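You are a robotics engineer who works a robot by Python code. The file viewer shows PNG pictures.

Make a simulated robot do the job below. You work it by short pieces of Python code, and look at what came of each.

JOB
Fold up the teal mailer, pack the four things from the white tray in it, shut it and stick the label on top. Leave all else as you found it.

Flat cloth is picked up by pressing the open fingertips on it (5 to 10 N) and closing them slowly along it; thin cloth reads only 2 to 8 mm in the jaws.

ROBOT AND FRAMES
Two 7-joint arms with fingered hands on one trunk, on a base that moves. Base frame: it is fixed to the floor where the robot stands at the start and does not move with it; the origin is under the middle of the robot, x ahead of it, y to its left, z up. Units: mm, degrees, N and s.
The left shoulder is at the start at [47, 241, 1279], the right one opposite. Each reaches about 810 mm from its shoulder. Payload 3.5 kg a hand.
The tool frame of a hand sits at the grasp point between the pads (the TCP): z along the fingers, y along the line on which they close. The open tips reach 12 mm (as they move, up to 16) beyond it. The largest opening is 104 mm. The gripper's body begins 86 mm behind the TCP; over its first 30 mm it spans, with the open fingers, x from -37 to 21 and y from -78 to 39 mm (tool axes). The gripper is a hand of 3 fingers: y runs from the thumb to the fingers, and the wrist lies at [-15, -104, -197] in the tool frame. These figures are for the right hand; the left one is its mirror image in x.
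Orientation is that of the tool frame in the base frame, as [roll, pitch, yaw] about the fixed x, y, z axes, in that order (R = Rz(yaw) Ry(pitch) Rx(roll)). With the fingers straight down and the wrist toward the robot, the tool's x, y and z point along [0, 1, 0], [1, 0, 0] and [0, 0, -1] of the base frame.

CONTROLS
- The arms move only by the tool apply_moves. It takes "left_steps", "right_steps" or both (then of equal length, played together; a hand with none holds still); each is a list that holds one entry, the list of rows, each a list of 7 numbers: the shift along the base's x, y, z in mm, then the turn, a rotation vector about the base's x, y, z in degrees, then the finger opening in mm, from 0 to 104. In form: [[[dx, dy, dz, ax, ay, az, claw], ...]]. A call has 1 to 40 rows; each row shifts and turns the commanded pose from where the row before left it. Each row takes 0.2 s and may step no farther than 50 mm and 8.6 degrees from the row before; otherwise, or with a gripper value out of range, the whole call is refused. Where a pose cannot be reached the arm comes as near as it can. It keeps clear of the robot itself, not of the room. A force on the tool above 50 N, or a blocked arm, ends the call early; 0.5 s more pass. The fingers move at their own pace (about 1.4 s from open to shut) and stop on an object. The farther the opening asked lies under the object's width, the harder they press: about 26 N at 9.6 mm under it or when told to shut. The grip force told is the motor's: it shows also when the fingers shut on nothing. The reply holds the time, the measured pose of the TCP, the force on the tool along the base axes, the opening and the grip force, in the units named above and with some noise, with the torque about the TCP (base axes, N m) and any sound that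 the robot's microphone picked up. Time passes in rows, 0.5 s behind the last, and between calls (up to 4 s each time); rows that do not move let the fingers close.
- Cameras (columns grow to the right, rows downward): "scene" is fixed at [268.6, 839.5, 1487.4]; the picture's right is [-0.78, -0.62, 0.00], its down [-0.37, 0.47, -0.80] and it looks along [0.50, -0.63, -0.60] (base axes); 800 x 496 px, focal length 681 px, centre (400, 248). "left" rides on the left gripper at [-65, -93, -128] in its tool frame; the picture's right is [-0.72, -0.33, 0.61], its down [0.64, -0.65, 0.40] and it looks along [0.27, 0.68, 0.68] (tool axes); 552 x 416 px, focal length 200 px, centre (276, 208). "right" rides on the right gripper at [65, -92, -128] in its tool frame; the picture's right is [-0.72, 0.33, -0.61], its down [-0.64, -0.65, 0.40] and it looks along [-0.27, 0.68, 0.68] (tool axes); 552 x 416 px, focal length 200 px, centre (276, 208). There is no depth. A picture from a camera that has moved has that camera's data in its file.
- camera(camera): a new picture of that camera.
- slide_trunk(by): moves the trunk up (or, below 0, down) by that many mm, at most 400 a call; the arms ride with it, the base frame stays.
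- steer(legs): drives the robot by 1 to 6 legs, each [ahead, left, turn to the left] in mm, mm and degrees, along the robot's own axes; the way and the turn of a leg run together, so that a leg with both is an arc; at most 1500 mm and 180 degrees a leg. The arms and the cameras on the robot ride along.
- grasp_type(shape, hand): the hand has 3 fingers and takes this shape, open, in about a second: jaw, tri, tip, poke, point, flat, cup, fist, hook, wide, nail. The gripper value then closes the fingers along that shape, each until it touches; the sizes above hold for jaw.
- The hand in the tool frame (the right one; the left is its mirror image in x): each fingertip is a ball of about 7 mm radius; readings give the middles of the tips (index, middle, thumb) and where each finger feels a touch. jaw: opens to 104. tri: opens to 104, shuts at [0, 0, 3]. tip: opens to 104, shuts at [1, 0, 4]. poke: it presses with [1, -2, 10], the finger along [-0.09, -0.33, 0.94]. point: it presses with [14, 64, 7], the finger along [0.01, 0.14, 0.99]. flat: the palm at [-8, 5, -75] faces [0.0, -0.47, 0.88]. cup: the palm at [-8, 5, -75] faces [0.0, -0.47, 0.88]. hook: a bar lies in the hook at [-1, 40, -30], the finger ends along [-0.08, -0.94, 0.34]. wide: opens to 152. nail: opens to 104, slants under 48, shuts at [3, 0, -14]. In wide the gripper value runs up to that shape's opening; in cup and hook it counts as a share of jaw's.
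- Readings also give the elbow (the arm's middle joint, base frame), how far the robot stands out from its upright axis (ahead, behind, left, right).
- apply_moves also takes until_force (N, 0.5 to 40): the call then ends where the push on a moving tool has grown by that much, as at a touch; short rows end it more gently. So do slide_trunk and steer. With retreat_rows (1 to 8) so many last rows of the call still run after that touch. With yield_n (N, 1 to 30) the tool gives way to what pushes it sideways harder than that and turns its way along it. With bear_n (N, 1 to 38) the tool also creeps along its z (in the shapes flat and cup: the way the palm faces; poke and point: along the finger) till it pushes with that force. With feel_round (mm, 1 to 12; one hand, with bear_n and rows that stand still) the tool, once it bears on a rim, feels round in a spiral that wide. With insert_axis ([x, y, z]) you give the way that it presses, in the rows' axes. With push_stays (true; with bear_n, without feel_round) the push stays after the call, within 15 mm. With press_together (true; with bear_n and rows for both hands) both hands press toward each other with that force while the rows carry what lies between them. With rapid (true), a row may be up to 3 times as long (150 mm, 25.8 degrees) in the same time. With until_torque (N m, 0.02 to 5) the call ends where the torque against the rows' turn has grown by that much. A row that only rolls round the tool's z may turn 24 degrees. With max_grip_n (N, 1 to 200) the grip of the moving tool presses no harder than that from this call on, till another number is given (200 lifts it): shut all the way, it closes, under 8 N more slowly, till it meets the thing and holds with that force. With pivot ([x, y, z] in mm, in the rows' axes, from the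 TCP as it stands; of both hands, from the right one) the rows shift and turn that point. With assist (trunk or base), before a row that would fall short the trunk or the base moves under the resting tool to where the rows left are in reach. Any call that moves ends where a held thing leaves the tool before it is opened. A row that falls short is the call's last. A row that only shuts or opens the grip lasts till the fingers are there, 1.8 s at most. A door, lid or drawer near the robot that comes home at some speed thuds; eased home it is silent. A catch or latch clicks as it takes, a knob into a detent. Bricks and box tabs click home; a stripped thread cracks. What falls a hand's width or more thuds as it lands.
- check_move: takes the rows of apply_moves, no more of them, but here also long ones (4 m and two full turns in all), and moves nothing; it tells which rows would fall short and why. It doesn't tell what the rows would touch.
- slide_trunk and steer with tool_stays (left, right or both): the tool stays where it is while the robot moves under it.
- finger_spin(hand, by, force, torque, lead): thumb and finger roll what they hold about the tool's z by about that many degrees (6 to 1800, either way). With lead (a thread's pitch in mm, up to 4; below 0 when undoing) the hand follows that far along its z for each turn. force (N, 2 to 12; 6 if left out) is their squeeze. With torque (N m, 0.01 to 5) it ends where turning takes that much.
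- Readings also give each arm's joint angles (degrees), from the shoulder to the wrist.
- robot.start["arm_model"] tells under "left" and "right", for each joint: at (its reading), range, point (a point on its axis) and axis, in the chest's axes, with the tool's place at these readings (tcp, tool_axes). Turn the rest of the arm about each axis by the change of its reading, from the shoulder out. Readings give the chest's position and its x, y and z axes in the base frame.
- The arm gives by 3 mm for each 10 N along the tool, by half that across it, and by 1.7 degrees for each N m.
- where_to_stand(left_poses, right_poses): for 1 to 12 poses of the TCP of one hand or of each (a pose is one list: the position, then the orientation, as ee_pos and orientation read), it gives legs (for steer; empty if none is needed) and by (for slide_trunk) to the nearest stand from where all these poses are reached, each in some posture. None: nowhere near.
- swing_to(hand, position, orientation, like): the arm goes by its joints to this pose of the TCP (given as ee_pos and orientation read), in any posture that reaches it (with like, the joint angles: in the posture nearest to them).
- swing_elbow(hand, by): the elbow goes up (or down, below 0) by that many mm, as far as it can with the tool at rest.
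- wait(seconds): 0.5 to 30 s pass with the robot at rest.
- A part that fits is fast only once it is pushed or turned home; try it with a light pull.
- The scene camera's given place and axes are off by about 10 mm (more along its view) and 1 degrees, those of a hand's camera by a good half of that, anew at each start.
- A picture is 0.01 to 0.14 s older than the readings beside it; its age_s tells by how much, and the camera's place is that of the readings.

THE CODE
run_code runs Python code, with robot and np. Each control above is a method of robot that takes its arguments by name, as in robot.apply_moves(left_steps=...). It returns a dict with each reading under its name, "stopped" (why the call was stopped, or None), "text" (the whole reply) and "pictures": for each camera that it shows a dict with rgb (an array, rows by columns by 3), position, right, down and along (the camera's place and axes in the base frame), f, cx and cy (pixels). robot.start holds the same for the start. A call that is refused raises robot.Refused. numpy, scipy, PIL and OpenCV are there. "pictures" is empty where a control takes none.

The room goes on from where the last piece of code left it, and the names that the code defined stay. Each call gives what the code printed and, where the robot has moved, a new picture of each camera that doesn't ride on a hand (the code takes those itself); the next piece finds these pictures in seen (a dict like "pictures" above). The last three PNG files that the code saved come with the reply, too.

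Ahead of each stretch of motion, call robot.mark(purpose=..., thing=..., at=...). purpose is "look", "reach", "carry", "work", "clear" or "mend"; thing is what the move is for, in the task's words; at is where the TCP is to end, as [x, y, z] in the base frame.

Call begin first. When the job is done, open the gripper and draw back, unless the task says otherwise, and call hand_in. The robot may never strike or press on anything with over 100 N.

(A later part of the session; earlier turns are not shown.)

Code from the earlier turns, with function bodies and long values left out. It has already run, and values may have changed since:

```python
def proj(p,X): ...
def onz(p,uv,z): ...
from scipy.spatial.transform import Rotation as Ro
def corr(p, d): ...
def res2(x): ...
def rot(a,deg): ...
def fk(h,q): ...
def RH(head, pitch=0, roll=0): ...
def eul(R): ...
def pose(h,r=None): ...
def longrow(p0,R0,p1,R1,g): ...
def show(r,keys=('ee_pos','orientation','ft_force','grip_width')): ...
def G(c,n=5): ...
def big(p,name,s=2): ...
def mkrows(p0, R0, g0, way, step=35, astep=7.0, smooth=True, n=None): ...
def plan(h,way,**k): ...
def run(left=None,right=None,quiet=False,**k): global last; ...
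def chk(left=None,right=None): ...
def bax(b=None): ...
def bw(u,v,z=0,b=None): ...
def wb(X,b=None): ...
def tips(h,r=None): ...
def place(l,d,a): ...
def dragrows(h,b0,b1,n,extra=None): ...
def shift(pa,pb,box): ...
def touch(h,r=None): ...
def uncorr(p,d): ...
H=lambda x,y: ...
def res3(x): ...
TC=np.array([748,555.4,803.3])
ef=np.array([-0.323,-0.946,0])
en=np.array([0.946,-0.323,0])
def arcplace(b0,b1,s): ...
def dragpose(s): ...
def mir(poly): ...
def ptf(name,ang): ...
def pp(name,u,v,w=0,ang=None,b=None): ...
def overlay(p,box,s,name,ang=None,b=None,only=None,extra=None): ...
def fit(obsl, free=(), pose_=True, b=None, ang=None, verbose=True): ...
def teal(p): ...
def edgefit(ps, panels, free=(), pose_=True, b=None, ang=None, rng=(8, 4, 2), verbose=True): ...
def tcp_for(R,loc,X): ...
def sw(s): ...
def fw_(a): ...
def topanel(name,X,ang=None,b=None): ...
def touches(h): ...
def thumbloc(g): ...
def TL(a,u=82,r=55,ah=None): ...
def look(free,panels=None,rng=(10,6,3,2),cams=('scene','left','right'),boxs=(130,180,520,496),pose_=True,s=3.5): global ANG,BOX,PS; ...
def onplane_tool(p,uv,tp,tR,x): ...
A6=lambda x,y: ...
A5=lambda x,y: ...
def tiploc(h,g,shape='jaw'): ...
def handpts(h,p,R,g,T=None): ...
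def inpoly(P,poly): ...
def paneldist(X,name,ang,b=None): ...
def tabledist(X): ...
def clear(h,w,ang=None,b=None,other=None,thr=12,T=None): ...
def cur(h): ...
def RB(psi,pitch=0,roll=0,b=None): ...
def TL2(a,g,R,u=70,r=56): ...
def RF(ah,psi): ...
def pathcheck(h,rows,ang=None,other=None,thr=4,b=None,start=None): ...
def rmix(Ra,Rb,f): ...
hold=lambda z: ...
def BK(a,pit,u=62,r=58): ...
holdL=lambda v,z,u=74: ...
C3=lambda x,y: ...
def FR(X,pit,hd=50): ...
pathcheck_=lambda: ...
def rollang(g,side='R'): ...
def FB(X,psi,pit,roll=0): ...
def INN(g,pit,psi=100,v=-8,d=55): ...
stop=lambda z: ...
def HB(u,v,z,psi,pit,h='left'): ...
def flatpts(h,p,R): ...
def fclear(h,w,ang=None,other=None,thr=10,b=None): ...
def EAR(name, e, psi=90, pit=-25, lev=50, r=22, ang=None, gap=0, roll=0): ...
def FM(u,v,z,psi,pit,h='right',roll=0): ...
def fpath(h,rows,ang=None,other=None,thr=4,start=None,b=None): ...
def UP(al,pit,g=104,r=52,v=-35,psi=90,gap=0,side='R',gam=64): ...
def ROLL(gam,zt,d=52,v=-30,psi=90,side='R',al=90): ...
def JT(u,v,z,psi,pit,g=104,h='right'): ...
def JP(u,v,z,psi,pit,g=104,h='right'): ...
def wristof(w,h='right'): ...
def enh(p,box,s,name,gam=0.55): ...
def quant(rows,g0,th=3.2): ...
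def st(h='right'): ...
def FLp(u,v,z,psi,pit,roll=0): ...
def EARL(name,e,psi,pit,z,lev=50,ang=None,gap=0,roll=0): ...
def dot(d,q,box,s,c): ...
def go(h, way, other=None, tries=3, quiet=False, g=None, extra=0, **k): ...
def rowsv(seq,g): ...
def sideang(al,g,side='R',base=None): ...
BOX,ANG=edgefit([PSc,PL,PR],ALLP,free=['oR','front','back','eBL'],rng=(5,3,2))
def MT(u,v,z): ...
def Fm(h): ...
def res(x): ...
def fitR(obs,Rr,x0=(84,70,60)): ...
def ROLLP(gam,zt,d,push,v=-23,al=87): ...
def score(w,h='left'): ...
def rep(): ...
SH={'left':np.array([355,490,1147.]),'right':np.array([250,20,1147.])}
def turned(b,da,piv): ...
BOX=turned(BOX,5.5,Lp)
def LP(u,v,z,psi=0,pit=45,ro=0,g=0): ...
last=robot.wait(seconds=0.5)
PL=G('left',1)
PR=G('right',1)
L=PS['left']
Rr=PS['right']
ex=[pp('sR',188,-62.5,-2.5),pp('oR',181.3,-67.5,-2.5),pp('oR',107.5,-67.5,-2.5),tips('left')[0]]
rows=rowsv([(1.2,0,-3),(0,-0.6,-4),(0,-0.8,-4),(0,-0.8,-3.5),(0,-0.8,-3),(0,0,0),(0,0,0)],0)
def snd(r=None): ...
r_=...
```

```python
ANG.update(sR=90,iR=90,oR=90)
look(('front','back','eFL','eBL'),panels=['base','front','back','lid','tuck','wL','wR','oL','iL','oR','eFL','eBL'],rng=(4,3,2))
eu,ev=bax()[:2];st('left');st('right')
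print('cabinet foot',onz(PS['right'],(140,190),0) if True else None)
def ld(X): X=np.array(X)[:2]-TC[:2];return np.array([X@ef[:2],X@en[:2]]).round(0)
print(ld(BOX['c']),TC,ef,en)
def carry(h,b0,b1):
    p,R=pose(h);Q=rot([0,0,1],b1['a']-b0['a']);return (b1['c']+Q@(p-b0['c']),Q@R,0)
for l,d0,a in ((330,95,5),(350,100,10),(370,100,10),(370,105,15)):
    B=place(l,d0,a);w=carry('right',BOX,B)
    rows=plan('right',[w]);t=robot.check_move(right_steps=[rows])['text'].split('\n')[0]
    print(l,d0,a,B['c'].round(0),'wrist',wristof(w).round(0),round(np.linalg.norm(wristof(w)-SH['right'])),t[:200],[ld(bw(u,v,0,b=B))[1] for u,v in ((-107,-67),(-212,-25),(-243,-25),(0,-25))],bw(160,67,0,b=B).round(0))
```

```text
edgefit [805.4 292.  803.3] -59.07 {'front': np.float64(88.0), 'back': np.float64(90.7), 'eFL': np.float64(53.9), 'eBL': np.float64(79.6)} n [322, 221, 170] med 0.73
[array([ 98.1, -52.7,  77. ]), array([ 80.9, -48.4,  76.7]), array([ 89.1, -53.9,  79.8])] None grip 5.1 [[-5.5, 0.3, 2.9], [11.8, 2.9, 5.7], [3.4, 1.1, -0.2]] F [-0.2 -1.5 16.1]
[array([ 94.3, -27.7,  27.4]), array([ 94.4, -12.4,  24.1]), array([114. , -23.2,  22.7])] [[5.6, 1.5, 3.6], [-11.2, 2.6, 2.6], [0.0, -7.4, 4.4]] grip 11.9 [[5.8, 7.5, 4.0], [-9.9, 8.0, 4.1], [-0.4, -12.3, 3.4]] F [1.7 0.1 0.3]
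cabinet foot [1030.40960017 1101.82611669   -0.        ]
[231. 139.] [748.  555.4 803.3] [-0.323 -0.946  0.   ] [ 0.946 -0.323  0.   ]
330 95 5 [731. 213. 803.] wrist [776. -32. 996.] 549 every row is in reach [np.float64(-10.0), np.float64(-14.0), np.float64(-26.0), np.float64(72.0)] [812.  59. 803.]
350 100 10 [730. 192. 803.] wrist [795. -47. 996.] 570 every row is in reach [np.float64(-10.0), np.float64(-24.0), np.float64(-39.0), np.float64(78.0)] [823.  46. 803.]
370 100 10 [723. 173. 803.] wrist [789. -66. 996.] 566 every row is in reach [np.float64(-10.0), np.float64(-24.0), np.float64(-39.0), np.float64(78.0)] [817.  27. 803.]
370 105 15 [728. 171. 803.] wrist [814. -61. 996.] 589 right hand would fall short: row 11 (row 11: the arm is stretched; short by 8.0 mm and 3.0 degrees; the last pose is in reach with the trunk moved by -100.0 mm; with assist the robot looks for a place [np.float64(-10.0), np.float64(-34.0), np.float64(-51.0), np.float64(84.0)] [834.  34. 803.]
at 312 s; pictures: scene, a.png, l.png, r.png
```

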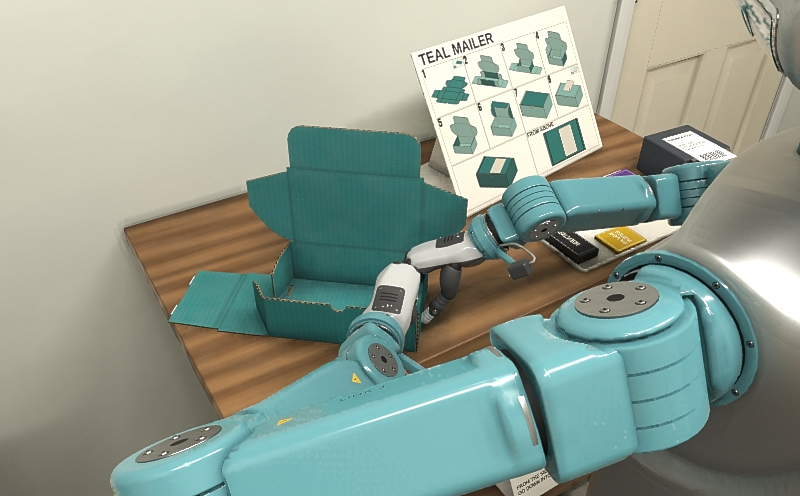

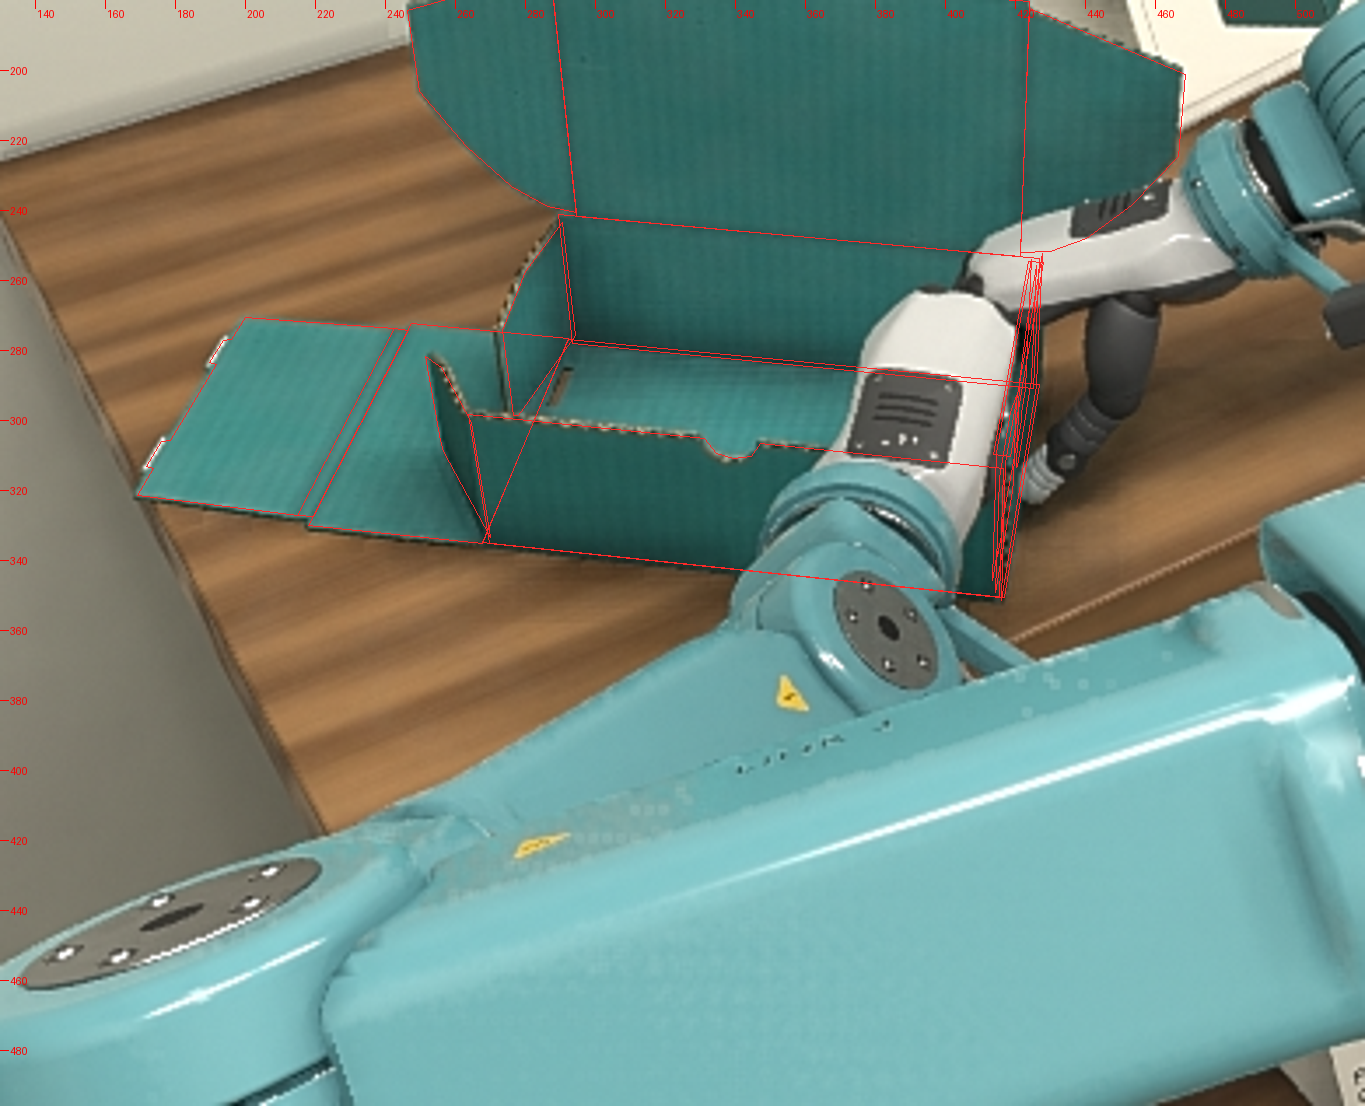

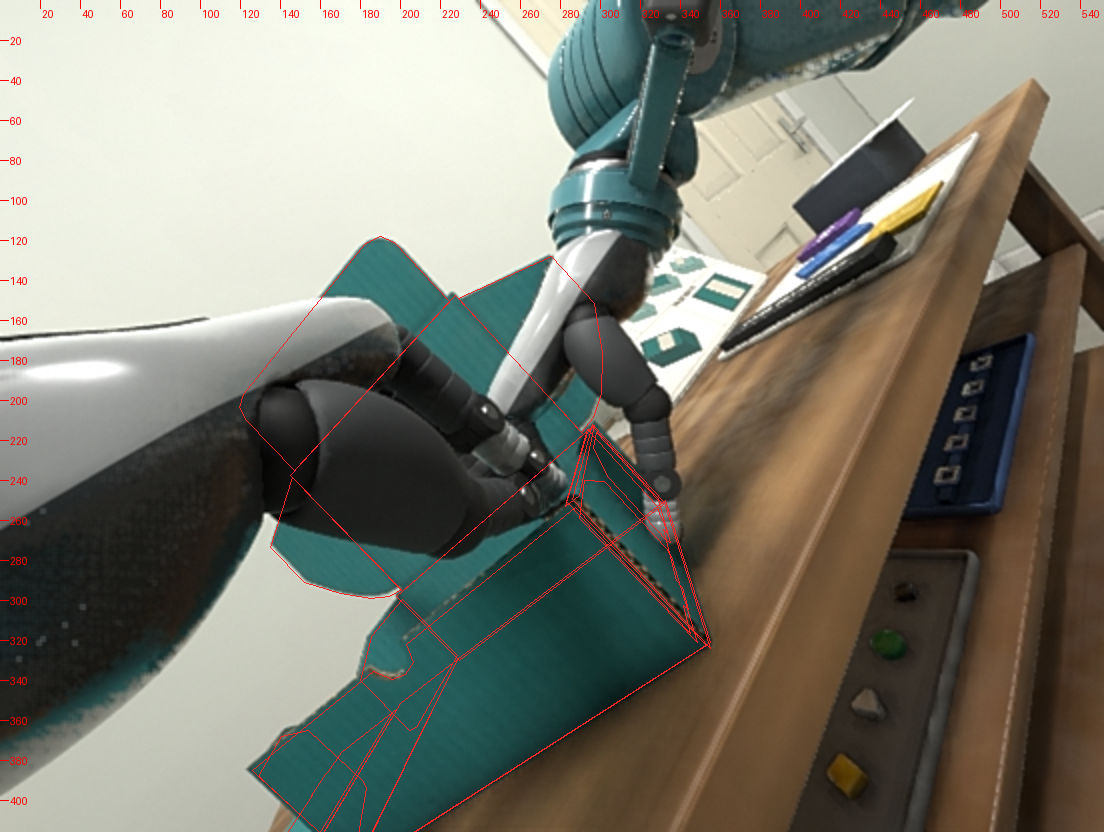

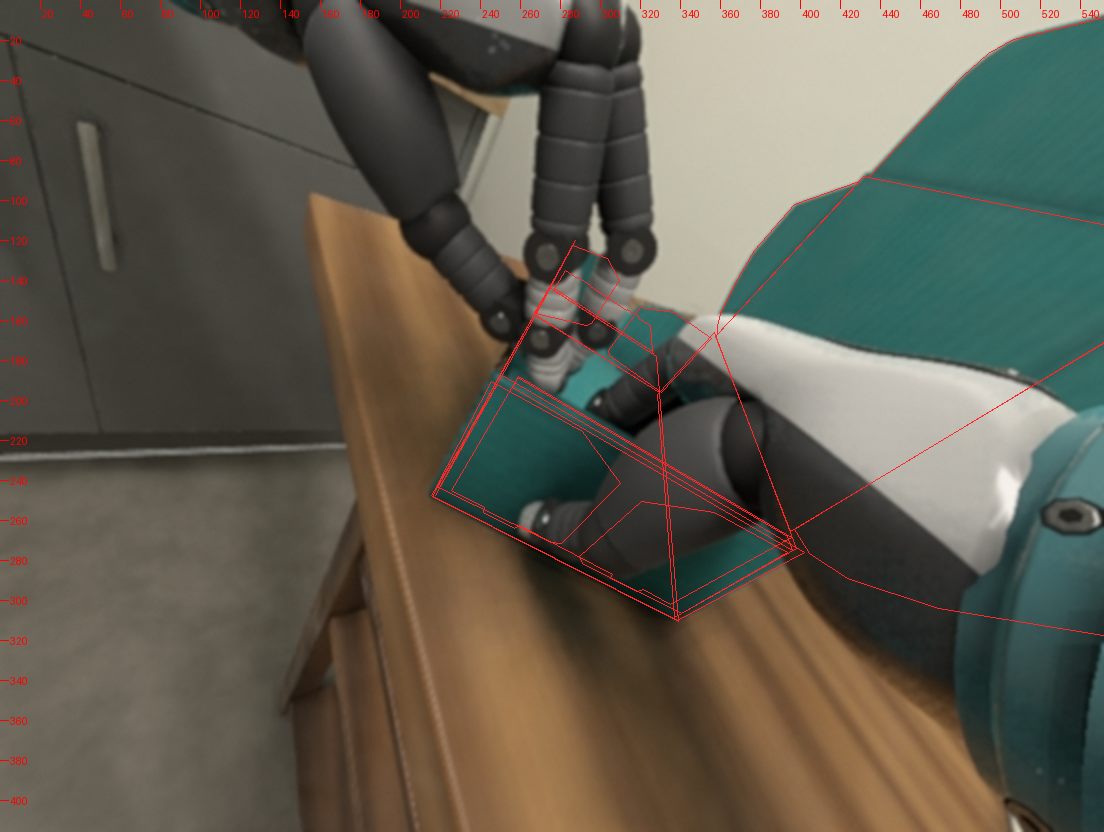

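```python
print('cabinet foot',[onz(PS['right'],q,0).round(0) for q in ((2,228),(165,222))])
B0=BOX;BB=place(345,98,9);BOX=BB;eu,ev=bax()[:2]
A0=dict(ANG);A0.update(eFL=88,eBL=88,front=88,back=89)
def LIFT(al,gam,d,pit,g,v=-25,gap=0,psi=-90):
    a=sideang(al,gam,'L');F=pp('iL',-(188+d),v,-9.5,ang=a);n=pp('iL',0,0,1,ang=a)-pp('iL',0,0,0,ang=a);R=RB(psi,pit)
    T=tiploc('left',g);p=tcp_for(R,(T[0]+T[1])/2,F-25*n)
    for i in range(120):
        P,Rd,N=handpts('left',p,R,g);m=np.char.startswith(N,'index')|np.char.startswith(N,'middle')
        dd=min((paneldist(P[m],k+'L',a)-Rd[m]).min() for k in 'osi')
        if dd<=gap+0.2: break
        p=p+n*min(max(dd-gap,0.2),3)
    return (p,R,g),a
for al,gam,d,pit,g in ((0,0,52,92,60),(15,0,52,90,60),(30,3,52,86,60),(50,5,52,82,62),(70,8,52,76,66),(85,12,52,70,70),(90,30,52,66,72)):
    w,a=LIFT(al,gam,d,pit,g);print(al,gam,wb(w[0]).round(0),'wr',wristof(w,'left').round(0),round(np.linalg.norm(wristof(w,'left')-SH['left'])),clear('left',w,ang=a,thr=18))
for gam,zt in ((30,48),(45,48),(60,48),(85,47),(110,46),(133,43),(147,39),(160,32),(172,27)):
    w,a,pit=ROLL(gam,zt,52,v=-20,side='L');print(gam,wb(w[0]).round(0),round(w[2]),round(pit),'wr',wristof(w,'left').round(0),round(np.linalg.norm(wristof(w,'left')-SH['left'])),clear('left',w,ang=a,thr=14))
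BOX=B0;eu,ev=bax()[:2]
```

```text
cabinet foot [array([ 547., 1019.,    0.]), array([1047.,  852.,    0.])]
0 0 [-243.  -28.  -54.] wr [649. 626. 639.] 603 iL/index:0+indexP:8+middle:4+middleP:13
15 0 [-242.  -28.  -14.] wr [648. 629. 685.] 564 iL/index:0+indexP:11+middle:2+middleP:15
30 3 [-232.  -27.   24.] wr [649. 626. 738.] 522 iL/index:0+indexP:14+middle:-0
50 5 [-205.  -27.   62.] wr [652. 605. 789.] 479 iL/index:1+middle:-0
70 8 [-167.  -27.   86.] wr [657. 574. 836.] 441 iL/index:1+middle:-0
85 12 [-134.  -27.   94.] wr [661. 545. 867.] 419 iL/index:1+middle:0
90 30 [-108.  -28.   91.] wr [665. 521. 879.] 411 eFL/thumb:8 oL/thumb:7 iL/index:1+middle:-0
30 [-104.  -20.   88.] 73 71 wr [674. 516. 856.] 432 eFL/thumb:0 oL/thumb:-0 iL/index:0+middle:-0
45 [-97. -20.  85.] 73 62 wr [674. 513. 891.] 410 eFL/thumb:0 oL/thumb:-0 iL/index:0+middle:-0
60 [-92. -20.  81.] 70 52 wr [676. 504. 924.] 391 eFL/thumb:0 oL/thumb:-0 iL/index:0+middle:-0
85 [-85. -20.  70.] 65 36 wr [680. 478. 973.] 369 eFL/thumb:0 oL/thumb:-0 sL/thumb:14 iL/index:0+middle:-0
110 [-84. -20.  58.] 56 19 wr [ 686.  440. 1014.] 360 eFL/thumb:0 oL/thumb:-0 sL/thumb:10 iL/index:0+middle:-0
133 [-87. -20.  47.] 45 5 wr [ 692.  401. 1037.] 365 eFL/thumb:1 oL/thumb:-0 sL/thumb:6 iL/index:0+middle:-0+thumb:12
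147 [-91. -20.  39.] 37 -2 wr [ 695.  383. 1043.] 371 eFL/thumb:1 oL/thumb:-0+thumbP:10 sL/thumb:5+thumbP:10 iL/index:0+middle:-0+thumb:10
160 [-95. -20.  32.] 28 -3 wr [ 695.  382. 1038.] 373 eFL/thumb:1+thumbP:14 oL/thumb:-0+thumbP:8 sL/thumb:7+thumbP:9 iL/index:0+middle:-0+thumb:13
172 [-100.  -20.   27.] 18 -4 wr [ 694.  385. 1034.] 373 eFL/index:13+middle:14+thumb:1 oL/index:14+middle:14+thumb:-0+thumbP:10 sL/thumb:10+thumbP:10 iL/index:0+middle:-0+thumb:13
at 312 s; pictures: none, as the robot has not moved
```

```python
def inB(b,f,*a,**k):
    global BOX,eu,ev
    old=BOX;BOX=b;eu,ev=bax()[:2]
    try: return f(*a,**k)
    finally: BOX=old;eu,ev=bax()[:2]
def carry_rows(h,b0,b1,n,g=0):
    # turn about the pinch with an eased pace
    p0,R0=pose(h);p1,R1,_=carry(h,b0,b1);t=np.linspace(0,1,n+1);s=0.5*t+0.5*(3*t*t-2*t**3);da=b1['a']-b0['a']
    rows=[[*map(float,(p1-p0)*(s[i+1]-s[i])),0.,0.,float(da*(s[i+1]-s[i])),float(g)] for i in range(n)]
    bs=[{'c':p0+(p1-p0)*s[i+1]+rot([0,0,1],da*s[i+1])@(b0['c']-p0),'a':b0['a']+da*s[i+1]} for i in range(n)]
    return rows,bs
BB=place(345,98,10)
rR,bs=carry_rows('right',BOX,BB,12);rR=[[0]*7]*2+rR;bs=[BOX]*2+bs
pL,RL=pose('left');hov=inB(BB,JP,185,-40,75,90,55,g=0,h='left')
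wl=[(pL-8*ev+[0,0,24],RL,0),(pL-25*ev-20*eu+[0,0,42],RL,0),(0.5*(pL+hov[0])+[0,0,45],Ro.from_matrix([RL,hov[1]]).mean().as_matrix(),0),hov]
rL=plan('left',wl[:2],n=2)+mkrows(wl[1][0],RL,0,wl[2:],n=12)
def both_check(rL,rR,bs=None,thr=10,sL=None,sR=None,ang=None):
    pl,Rl=sL or pose('left');pr,Rr_=sR or pose('right')
    for i,(a,b) in enumerate(zip(rL,rR)):
        pl=pl+a[:3];Rl=Ro.from_rotvec(a[3:6],degrees=True).as_matrix()@Rl;pr=pr+b[:3];Rr_=Ro.from_rotvec(b[3:6],degrees=True).as_matrix()@Rr_
        s=clear('left',(pl,Rl,a[6]),ang,b=bs[i] if bs else None,other=(pr,Rr_,b[6]),thr=thr)
        if s: print('row',i+1,'L',s)
both_check(rL,rR,bs,thr=14)
rL[0][2]+=12;rL[0][0]+=float(3*ev[0]);rL[0][1]+=float(3*ev[1])
print(np.round(rL,0));print(np.round(rR,1)[[2,7]]);print(robot.check_move(left_steps=[rL],right_steps=[rR])['text'])
print([ld(b['c']) for b in bs[::3]])
```

```text
[[ -2.   6.  38.   0.   0.   0.   0.]
 [  8.  23.  16.   0.   0.   0.   0.]
 [ -5.   0.   0.  -1.  -0.  -2.   0.]
 [ -5.   1.   0.  -1.  -0.  -2.   0.]
 [ -4.   2.   0.  -1.  -0.  -2.   0.]
 [ -4.   2.   0.  -1.  -0.  -2.   0.]
 [ -4.   2.   0.  -1.  -0.  -2.   0.]
 [ -4.   3.  -0.  -1.  -0.  -2.   0.]
 [ -4.   4.  -3.  -1.  -0.  -1.   0.]
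 [ -3.   5.  -5.  -1.  -0.  -1.   0.]
 [ -3.   6.  -8.  -1.  -0.  -1.   0.]
 [ -3.   7.  -9.  -1.  -0.  -1.   0.]
 [ -3.   8. -10.  -1.  -0.  -1.   0.]
 [ -3.   9. -11.  -1.  -0.  -1.   0.]]
[[  1.   -8.5   0.    0.    0.    3.6   0. ]
 [  2.  -17.2   0.    0.    0.    7.2   0. ]]
every row is in reach
left fingertips at the last pose, as now bent (base frame): [[652.0, 368.0, 879.0], [671.0, 367.0, 880.0], [661.0, 371.0, 882.0]]
right fingertips at the last pose, as now bent (base frame): [[717.0, 99.0, 831.0], [733.0, 102.0, 828.0], [725.0, 80.0, 827.0]]
[array([231., 139.]), array([237., 138.]), array([259., 129.]), array([296., 114.]), array([335., 101.])]
at 314 s; pictures: scene
```

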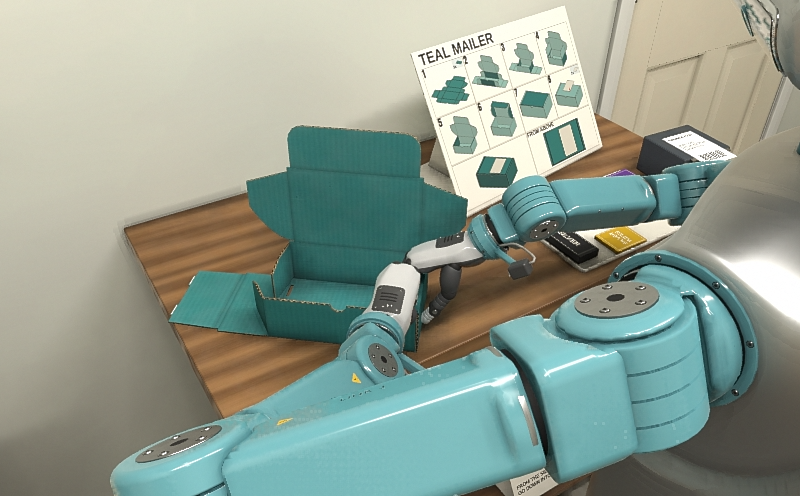

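```python
for r in rL[1:]: r[6]=16.
robot.mark(purpose='carry',thing='teal mailer (turn its left flap over the table edge)',at=list(map(float,carry('right',BOX,BB)[0])))
run(left=rL,right=rR,quiet=True,max_grip_n=20);print(last['stopped']);rep()
BOX=BB
look(('front','back'),panels=['base','front','back','lid','tuck','wL','wR','oL','iL','oR'],rng=(16,10,6,3,2),boxs=(200,100,600,420),s=3.3)
eu,ev=bax()[:2];st('left');st('right');print(ld(BOX['c']))
```

```text
None
['time_s: 319.1']
edgefit [743.1 196.2 803.3] 2.1 {'front': np.float64(89.5), 'back': np.float64(90.5)} n [315, 199, 165] med 0.73
[array([-165.8,  -84.8,   89.1]), array([-167.6,  -65.8,   88.1]), array([-184.9,  -79.8,   64.7])] None grip 0.1 [[-7.6, 14.8, 3.4], [11.4, 14.4, 4.7], [-0.2, -15.7, 2.9]] F [0.1 0.6 0.2]
[array([ 94.8, -28.9,  25.9]), array([ 94.9, -15.5,  23.6]), array([113.8, -24.2,  23.1])] [[5.5, 4.4, 2.9], [-10.0, 1.9, 2.0], [-0.2, -6.9, 3.8]] grip 19.8 [[4.2, 8.2, 4.3], [-9.3, 7.0, 3.5], [0.8, -11.2, 2.5]] F [ 0.4  0.2 -0.2]
[341. 111.]
at 319 s; pictures: scene, a.png, l.png, r.png
```

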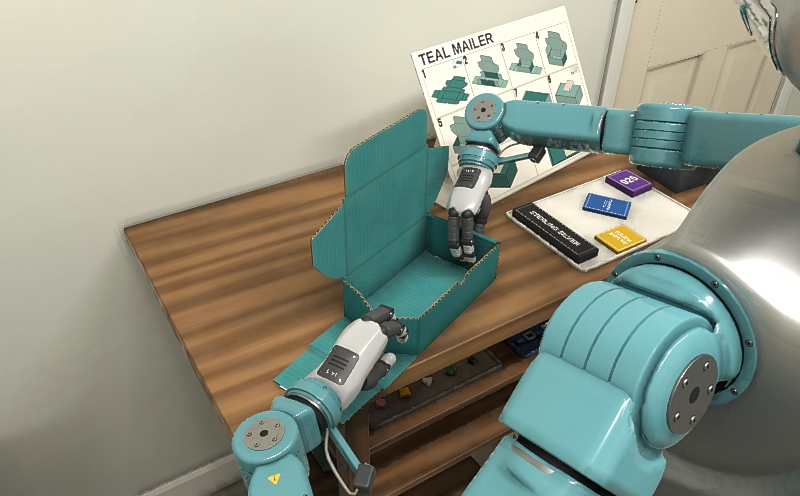

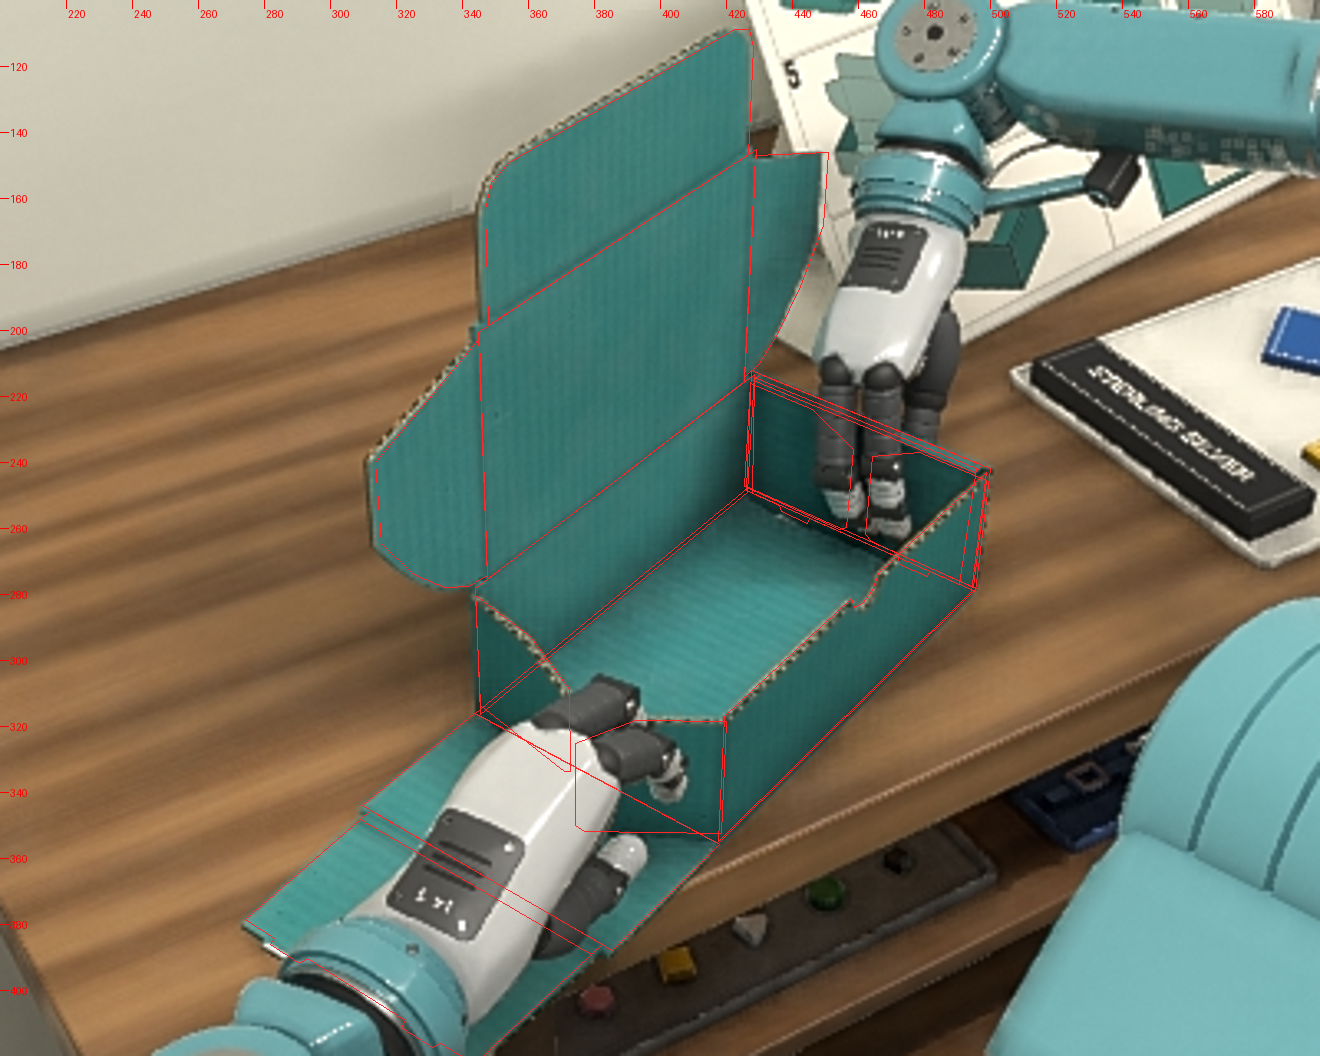

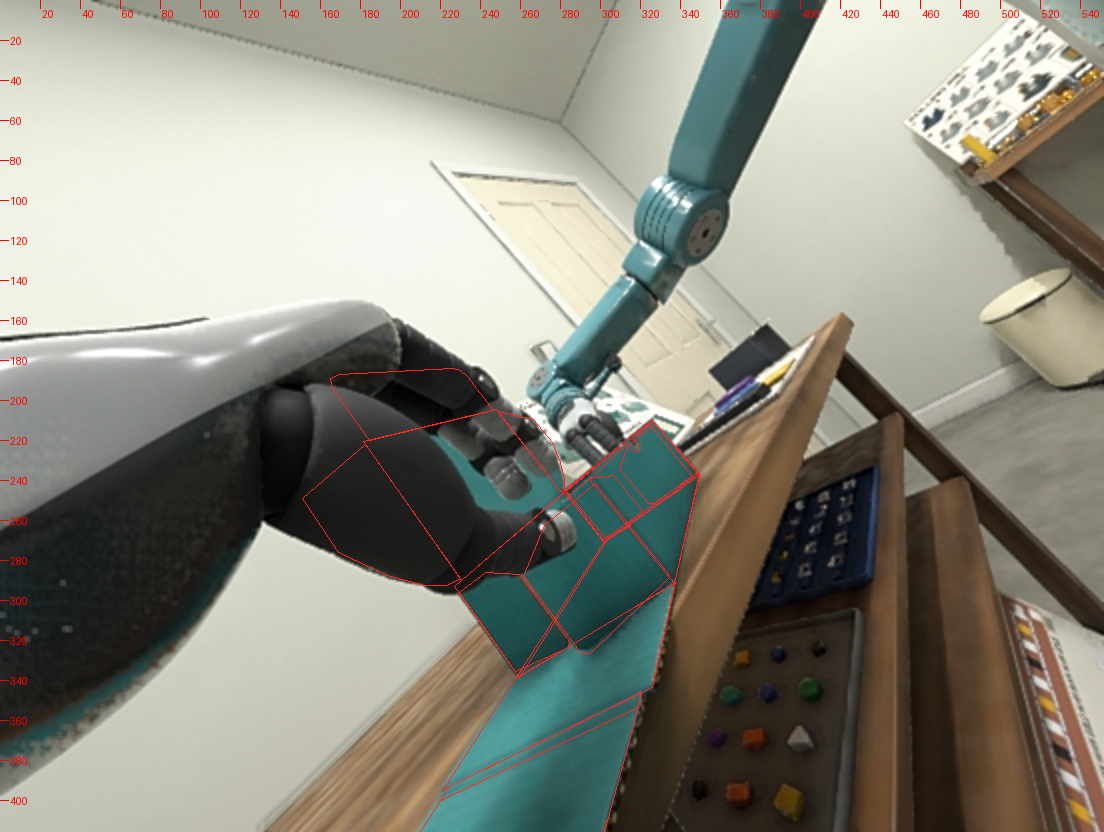

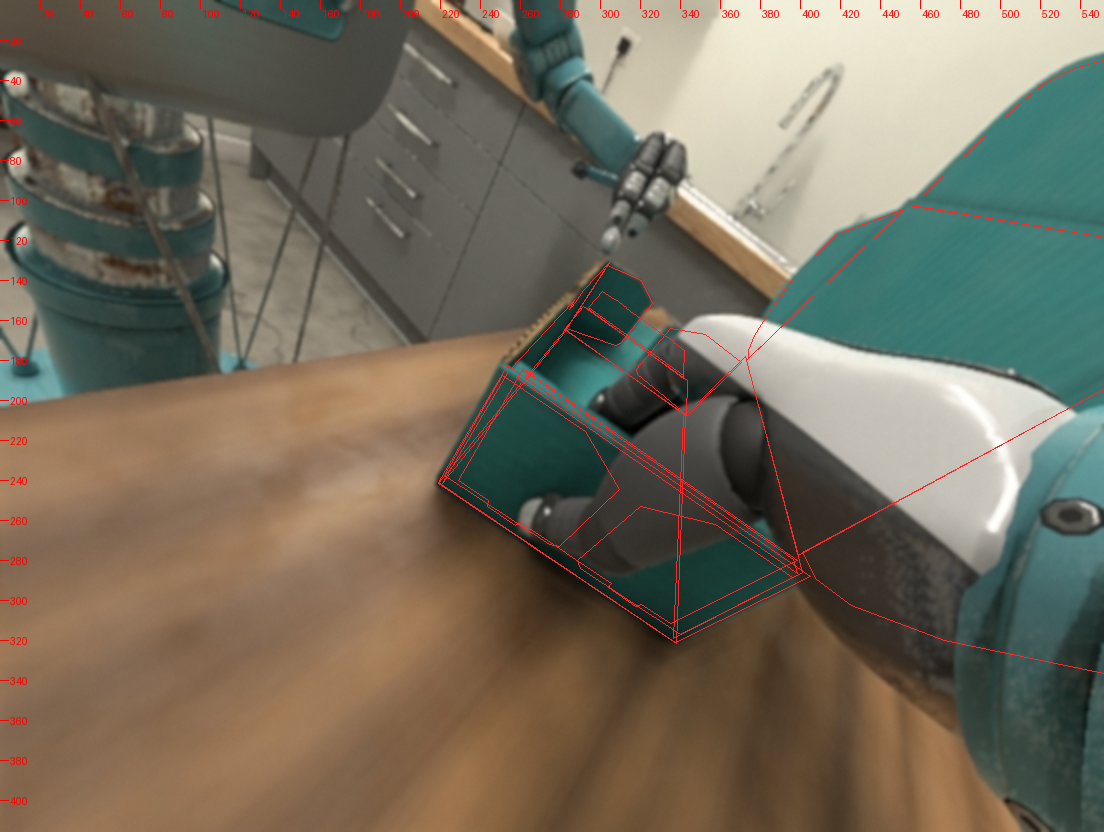

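```python
BB=place(342,97,7)
rR,bs=carry_rows('right',BOX,BB,3)
p1,R1,_=carry('right',BOX,BB)
hold=inB(BB,HB,20,6,9,20,15,h='right');hovR=inB(BB,HB,24,4,62,20,15,h='right')
euB,evB=bax(BB)[:2]
mid=inB(BB,HB,58,-8,108,52,12,h='right')
wR=[(p1+[0,0,30],R1,30),(p1+[0,0,66]-4*euB,R1,30),mid,hovR,hold]
r2=mkrows(p1,R1,30,wR,step=30,astep=8)
zs=np.cumsum([r[2] for r in r2]);k=int(np.argmax(zs>62))
for i,r in enumerate(r2): r[6]=30. if i<=k else 0.
rows=rR+[[0]*6+[30.]]*2+r2
print(len(rows),k);pathcheck('right',r2,b=BB,thr=7,start=(p1,R1))
t=robot.check_move(right_steps=[rows])['text'];print(t)
```

```text
19 2
  row 14 base/index:4+middle:3+thumb:2 table/index:7+middle:6+thumb:4
every row is in reach
right fingertips at the last pose, as now bent (base frame): [[749.0, 192.0, 816.0], [755.0, 179.0, 817.0], [735.0, 180.0, 812.0]]
at 319 s; pictures: scene
```

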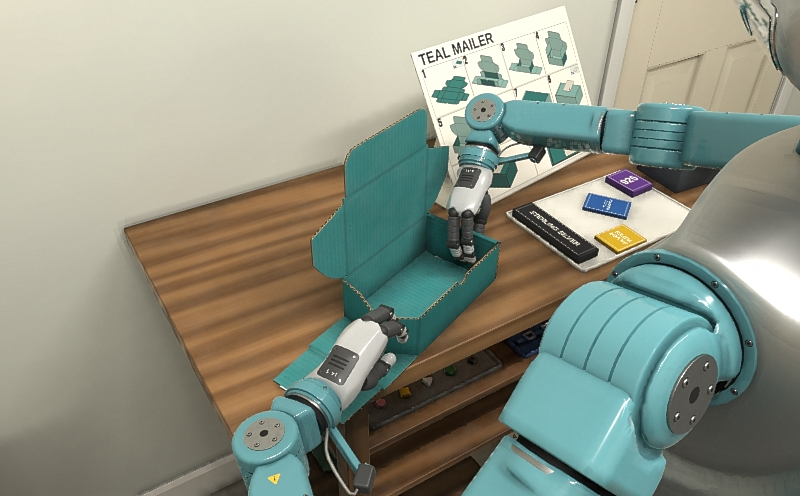

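```python
robot.mark(purpose='carry',thing='teal mailer (turn its left flap over the table edge)',at=list(map(float,p1)))
run(right=rR+[[0]*6+[30.]],quiet=True);print(last['stopped']);BOX=BB;eu,ev=bax()[:2];st('right')
if not last['stopped'] and not touch('right'):
    robot.mark(purpose='reach',thing='teal mailer (hold its floor down)',at=list(map(float,hold[0])))
    run(right=r2,quiet=True,max_grip_n=12);print(last['stopped']);st('right')
    if not last['stopped']:
        robot.mark(purpose='work',thing='teal mailer (hold its floor down)',at=list(map(float,hold[0])))
        run(right=[[0]*7]*4,quiet=True,bear_n=22,push_stays=True,insert_axis=[0,0,-1]);print(last['stopped']);st('right');rep()
look(('front','back','eFL','eBL'),panels=['base','front','back','lid','tuck','wL','wR','oL','iL','oR','eFL','eBL'],rng=(10,6,3,2),boxs=(200,100,600,420),s=3.3)
eu,ev=bax()[:2];st('left');st('right');print(ld(BOX['c']))
```

```text
None
[array([ 81.2, -30.3,  30.9]), array([ 79.8, -13.2,  28.2]), array([124. , -21.6,  21. ])] None grip 0.0 [[6.3, 21.5, 4.0], [-11.0, 21.5, 3.1], [-0.1, -22.8, 3.4]] F [ 0.4  0.2 -0.5]
None
[array([12.4, 14.2, 10.8]), array([27.6, 19.3, 11.7]), array([21.7, 10.3, 11. ])] None grip 12.5 [[6.2, 3.6, 4.2], [-9.9, 3.3, 3.2], [-1.2, -3.0, 2.2]] F [-0.4  0.1 -0.1]
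None
[array([10.2, 14.4,  7.8]), array([26.1, 20.9,  9.6]), array([19.4, 11.4,  7.9])] [None, None, [1.0, -3.4, 8.4]] grip 11.6 [[7.0, 3.7, 4.0], [-10.2, 4.7, 2.4], [-0.6, -2.0, 2.2]] F [ 3.3 -8.4 22.3]
['time_s: 325.4']
edgefit [729.6 203.1 803.3] 7.32 {'front': np.float64(88.8), 'back': np.float64(90.6), 'eFL': np.float64(59.0), 'eBL': np.float64(80.0)} n [327, 217, 174] med 0.52
[array([-162.9,  -57.7,   88.8]), array([-162.9,  -38.7,   87.7]), array([-181.5,  -51. ,   64.4])] None grip 0.0 [[-7.6, 14.8, 3.4], [11.4, 14.4, 4.7], [-0.2, -15.7, 2.9]] F [-0.2 -0.6  0. ]
[array([12.7, 13.7,  7.8]), array([28.7, 20.1,  9.6]), array([21.9, 10.7,  7.9])] [None, None, [1.0, -3.4, 8.4]] grip 11.6 [[7.0, 3.7, 4.0], [-10.2, 4.7, 2.4], [-0.6, -2.0, 2.2]] F [ 3.3 -8.4 22.3]
[339.  96.]
at 325 s; pictures: scene, a.png, l.png, r.png
```

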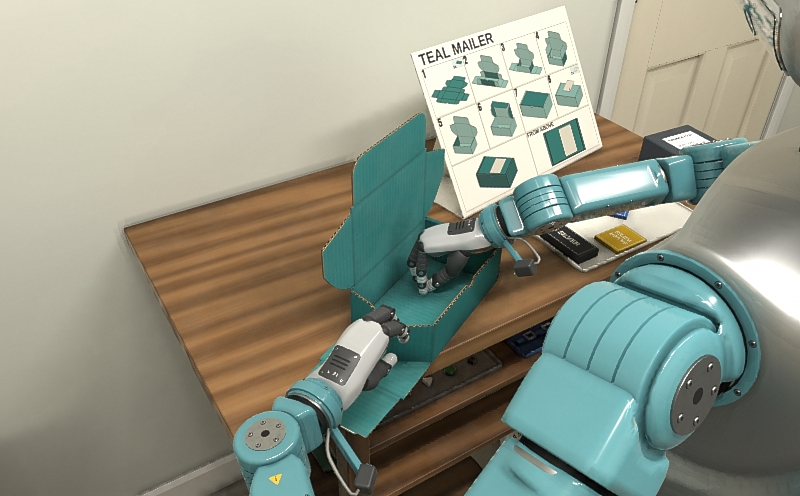

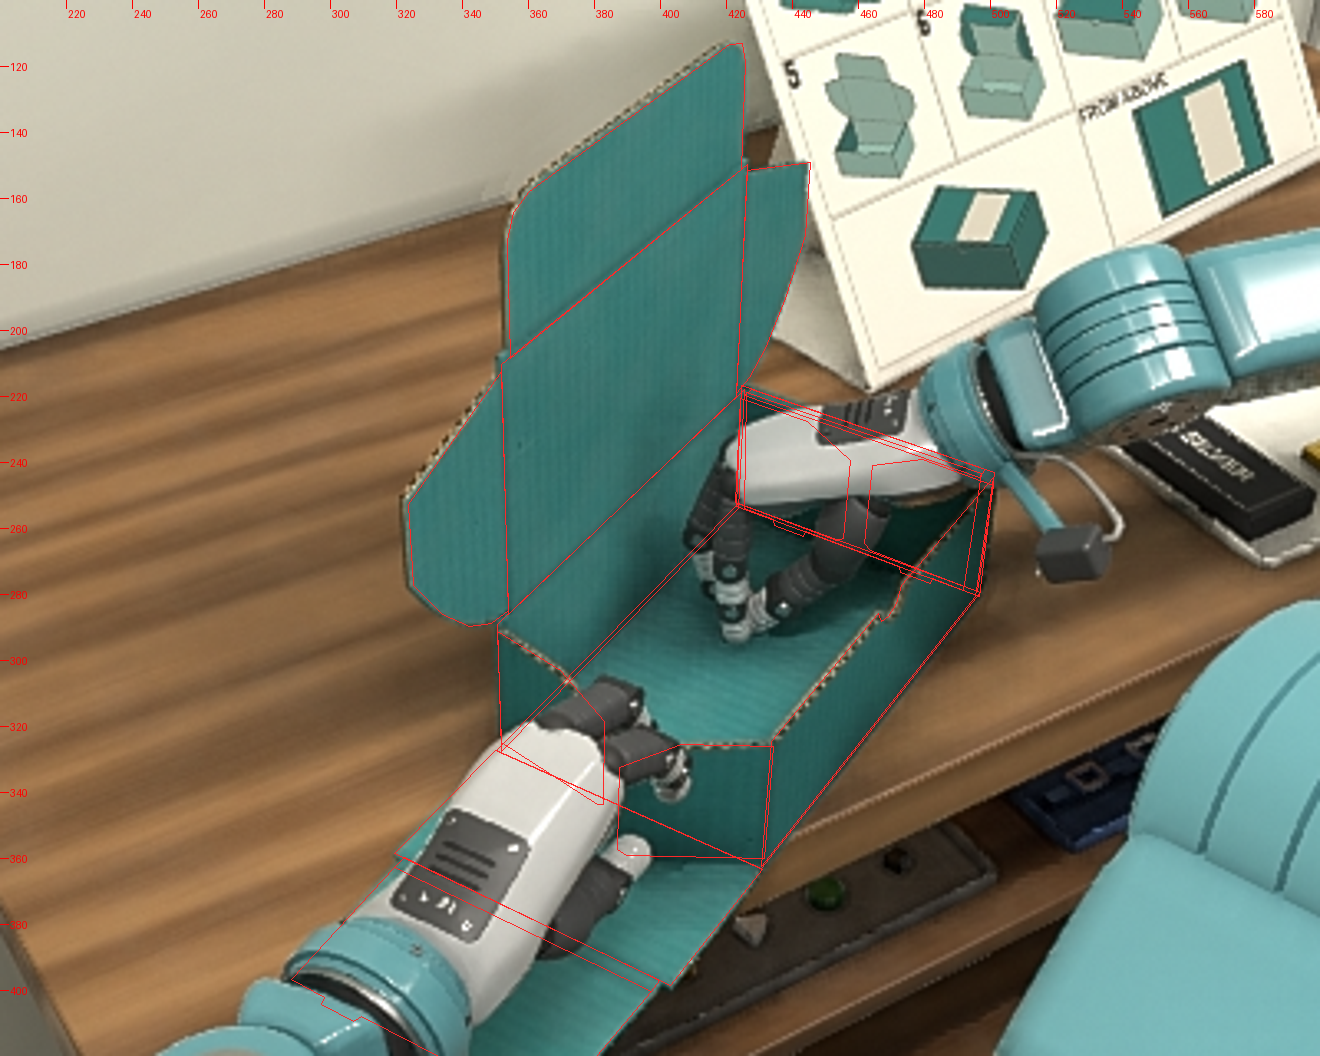

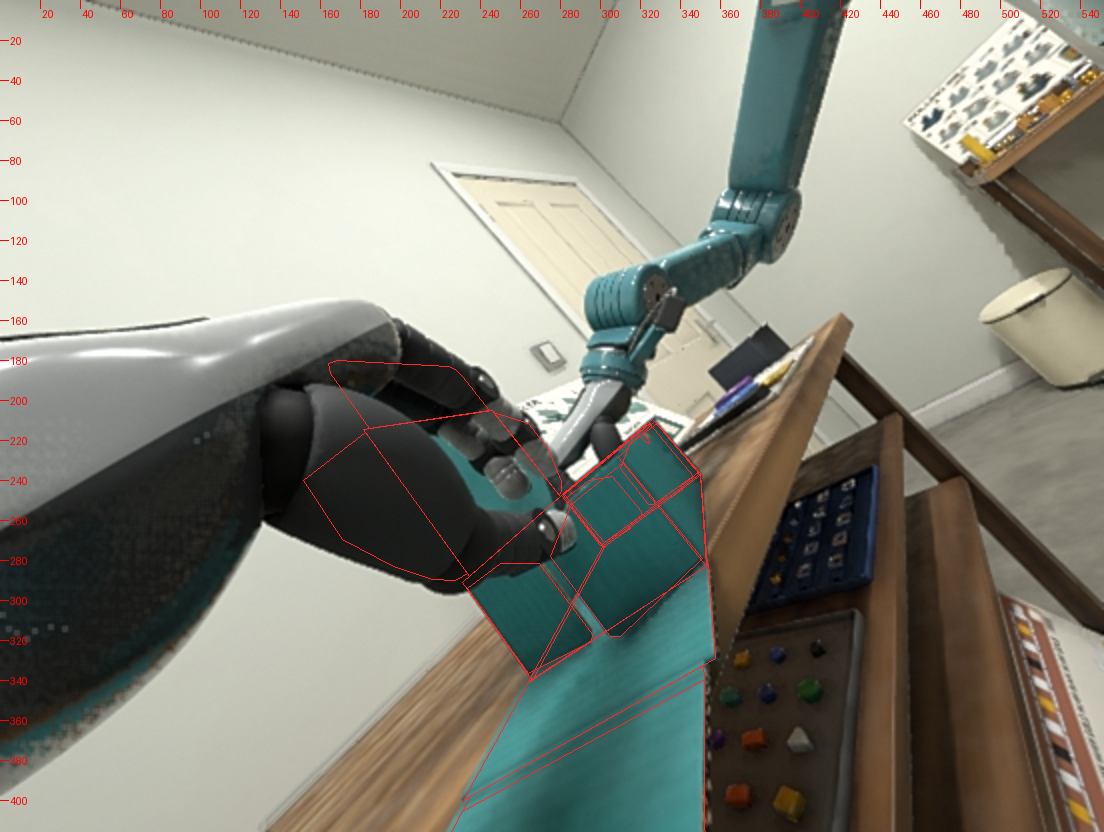

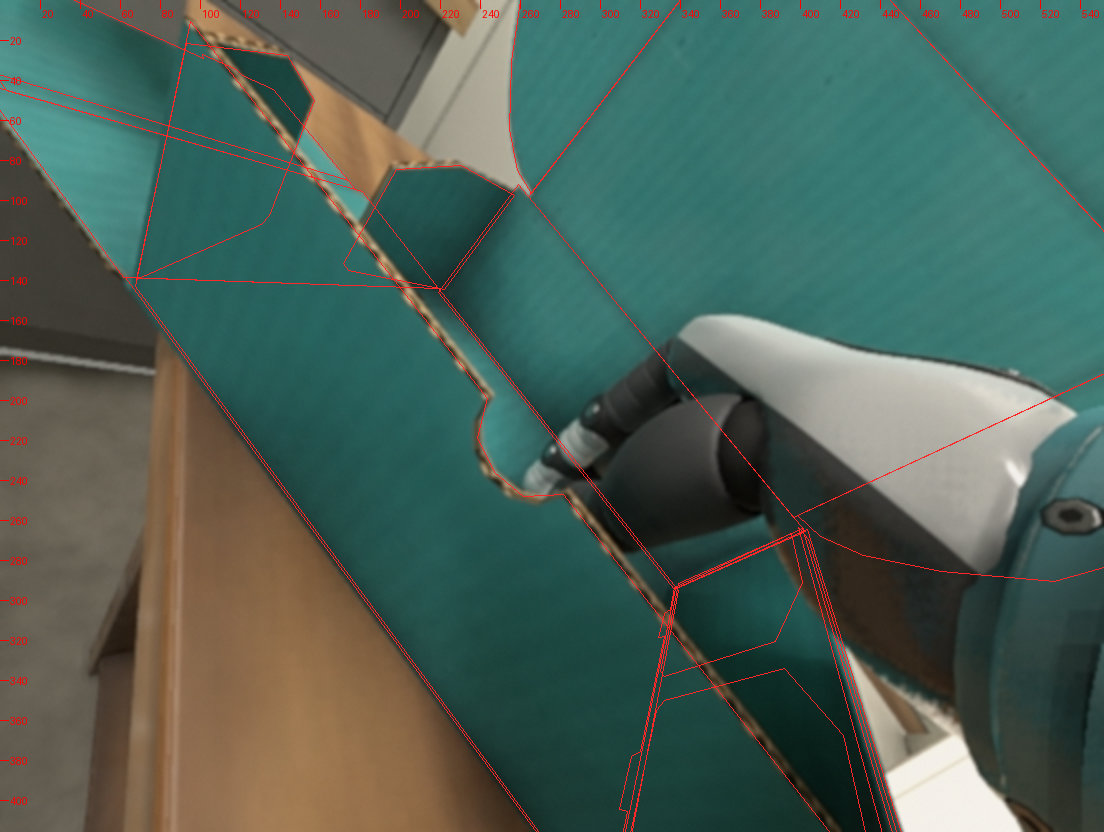

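```python
def FP(u,v,z,psi,pit,g,h='left',ro=0):
    R=RB(psi,pit,ro);T=tiploc(h,g);return (tcp_for(R,(T[0]+T[1])/2,bw(u,v,z)),R,g)
A0=dict(ANG);A0.update(eFL=85,eBL=85)
wp=[FP(-150,-34,50,-90,59,16),FP(-106,-33,42,-90,60,16)]
s0,a0=LIFT(0,0,50,85,45,v=-36,psi=-62,gap=4)
wq=[FP(-165,-34,48,-88,61,16),FP(-268,-42,58,-76,70,30),(s0[0]-52*eu-8*ev+[0,0,45],RB(-66,80),45),(s0[0]-38*eu-5*ev+[0,0,-2],s0[1],45),s0]
r1=plan('left',wp,step=16);r2=mkrows(*wp[-1],wq,step=32)
oth=(*pose('right'),0)
pathcheck('left',r1,other=oth,thr=6);print('--');pathcheck('left',r2,ang=A0,other=oth,thr=8,start=wp[-1][:2])
lift=[LIFT(al,gam,d,pit,g,v=v,psi=psi) for al,gam,d,pit,g,v,psi in ((6,1,50,85,45,-35,-63),(18,2,50,85,50,-34,-66),(34,3,50,84,56,-31,-73),(52,5,51,81,62,-27,-82),(70,8,52,76,67,-23,-88),(85,12,52,71,72,-20,-90),(90,28,52,68,73,-20,-90))]
for w,a in lift: print(wb(w[0]).round(0),round(np.linalg.norm(wristof(w,'left')-SH['left'])),clear('left',w,ang=a,other=oth,thr=16))
r3=mkrows(*s0,[w for w,a in lift],step=18)
print(len(r1),len(r2),len(r3));print(robot.check_move(left_steps=[(r1+r2+r3)[:40]])['text'])
```

```text
row 4 eFL/middle:-2
  row 5 eFL/index:-6+middle:-7+thumb:5
  row 6 eFL/index:-8+indexP:1+middle:-2+middleP:4+thumb:-6
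--
  row 10 iL/index:5+indexP:4
[-245.  -40.  -37.] 525 iL/index:0+indexP:1+middle:8+middleP:11
[-241.  -39.   -4.] 500 iL/index:0+indexP:6+middle:7+middleP:13
[-226.  -36.   33.] 478 iL/index:-0+indexP:11+middle:3
[-201.  -31.   64.] 463 iL/index:-0+middle:1
[-167.  -26.   86.] 447 iL/index:0+middle:0
[-133.  -22.   93.] 435 iL/index:1+middle:-0
[-108.  -23.   91.] 428 eFL/thumb:5 oL/thumb:7 iL/index:1+middle:-0
6 10 14
every row is in reach
left fingertips at the last pose, as now bent (base frame): [[688.0, 299.0, 905.0], [706.0, 301.0, 905.0], [694.0, 312.0, 876.0]]
at 325 s; pictures: scene
```

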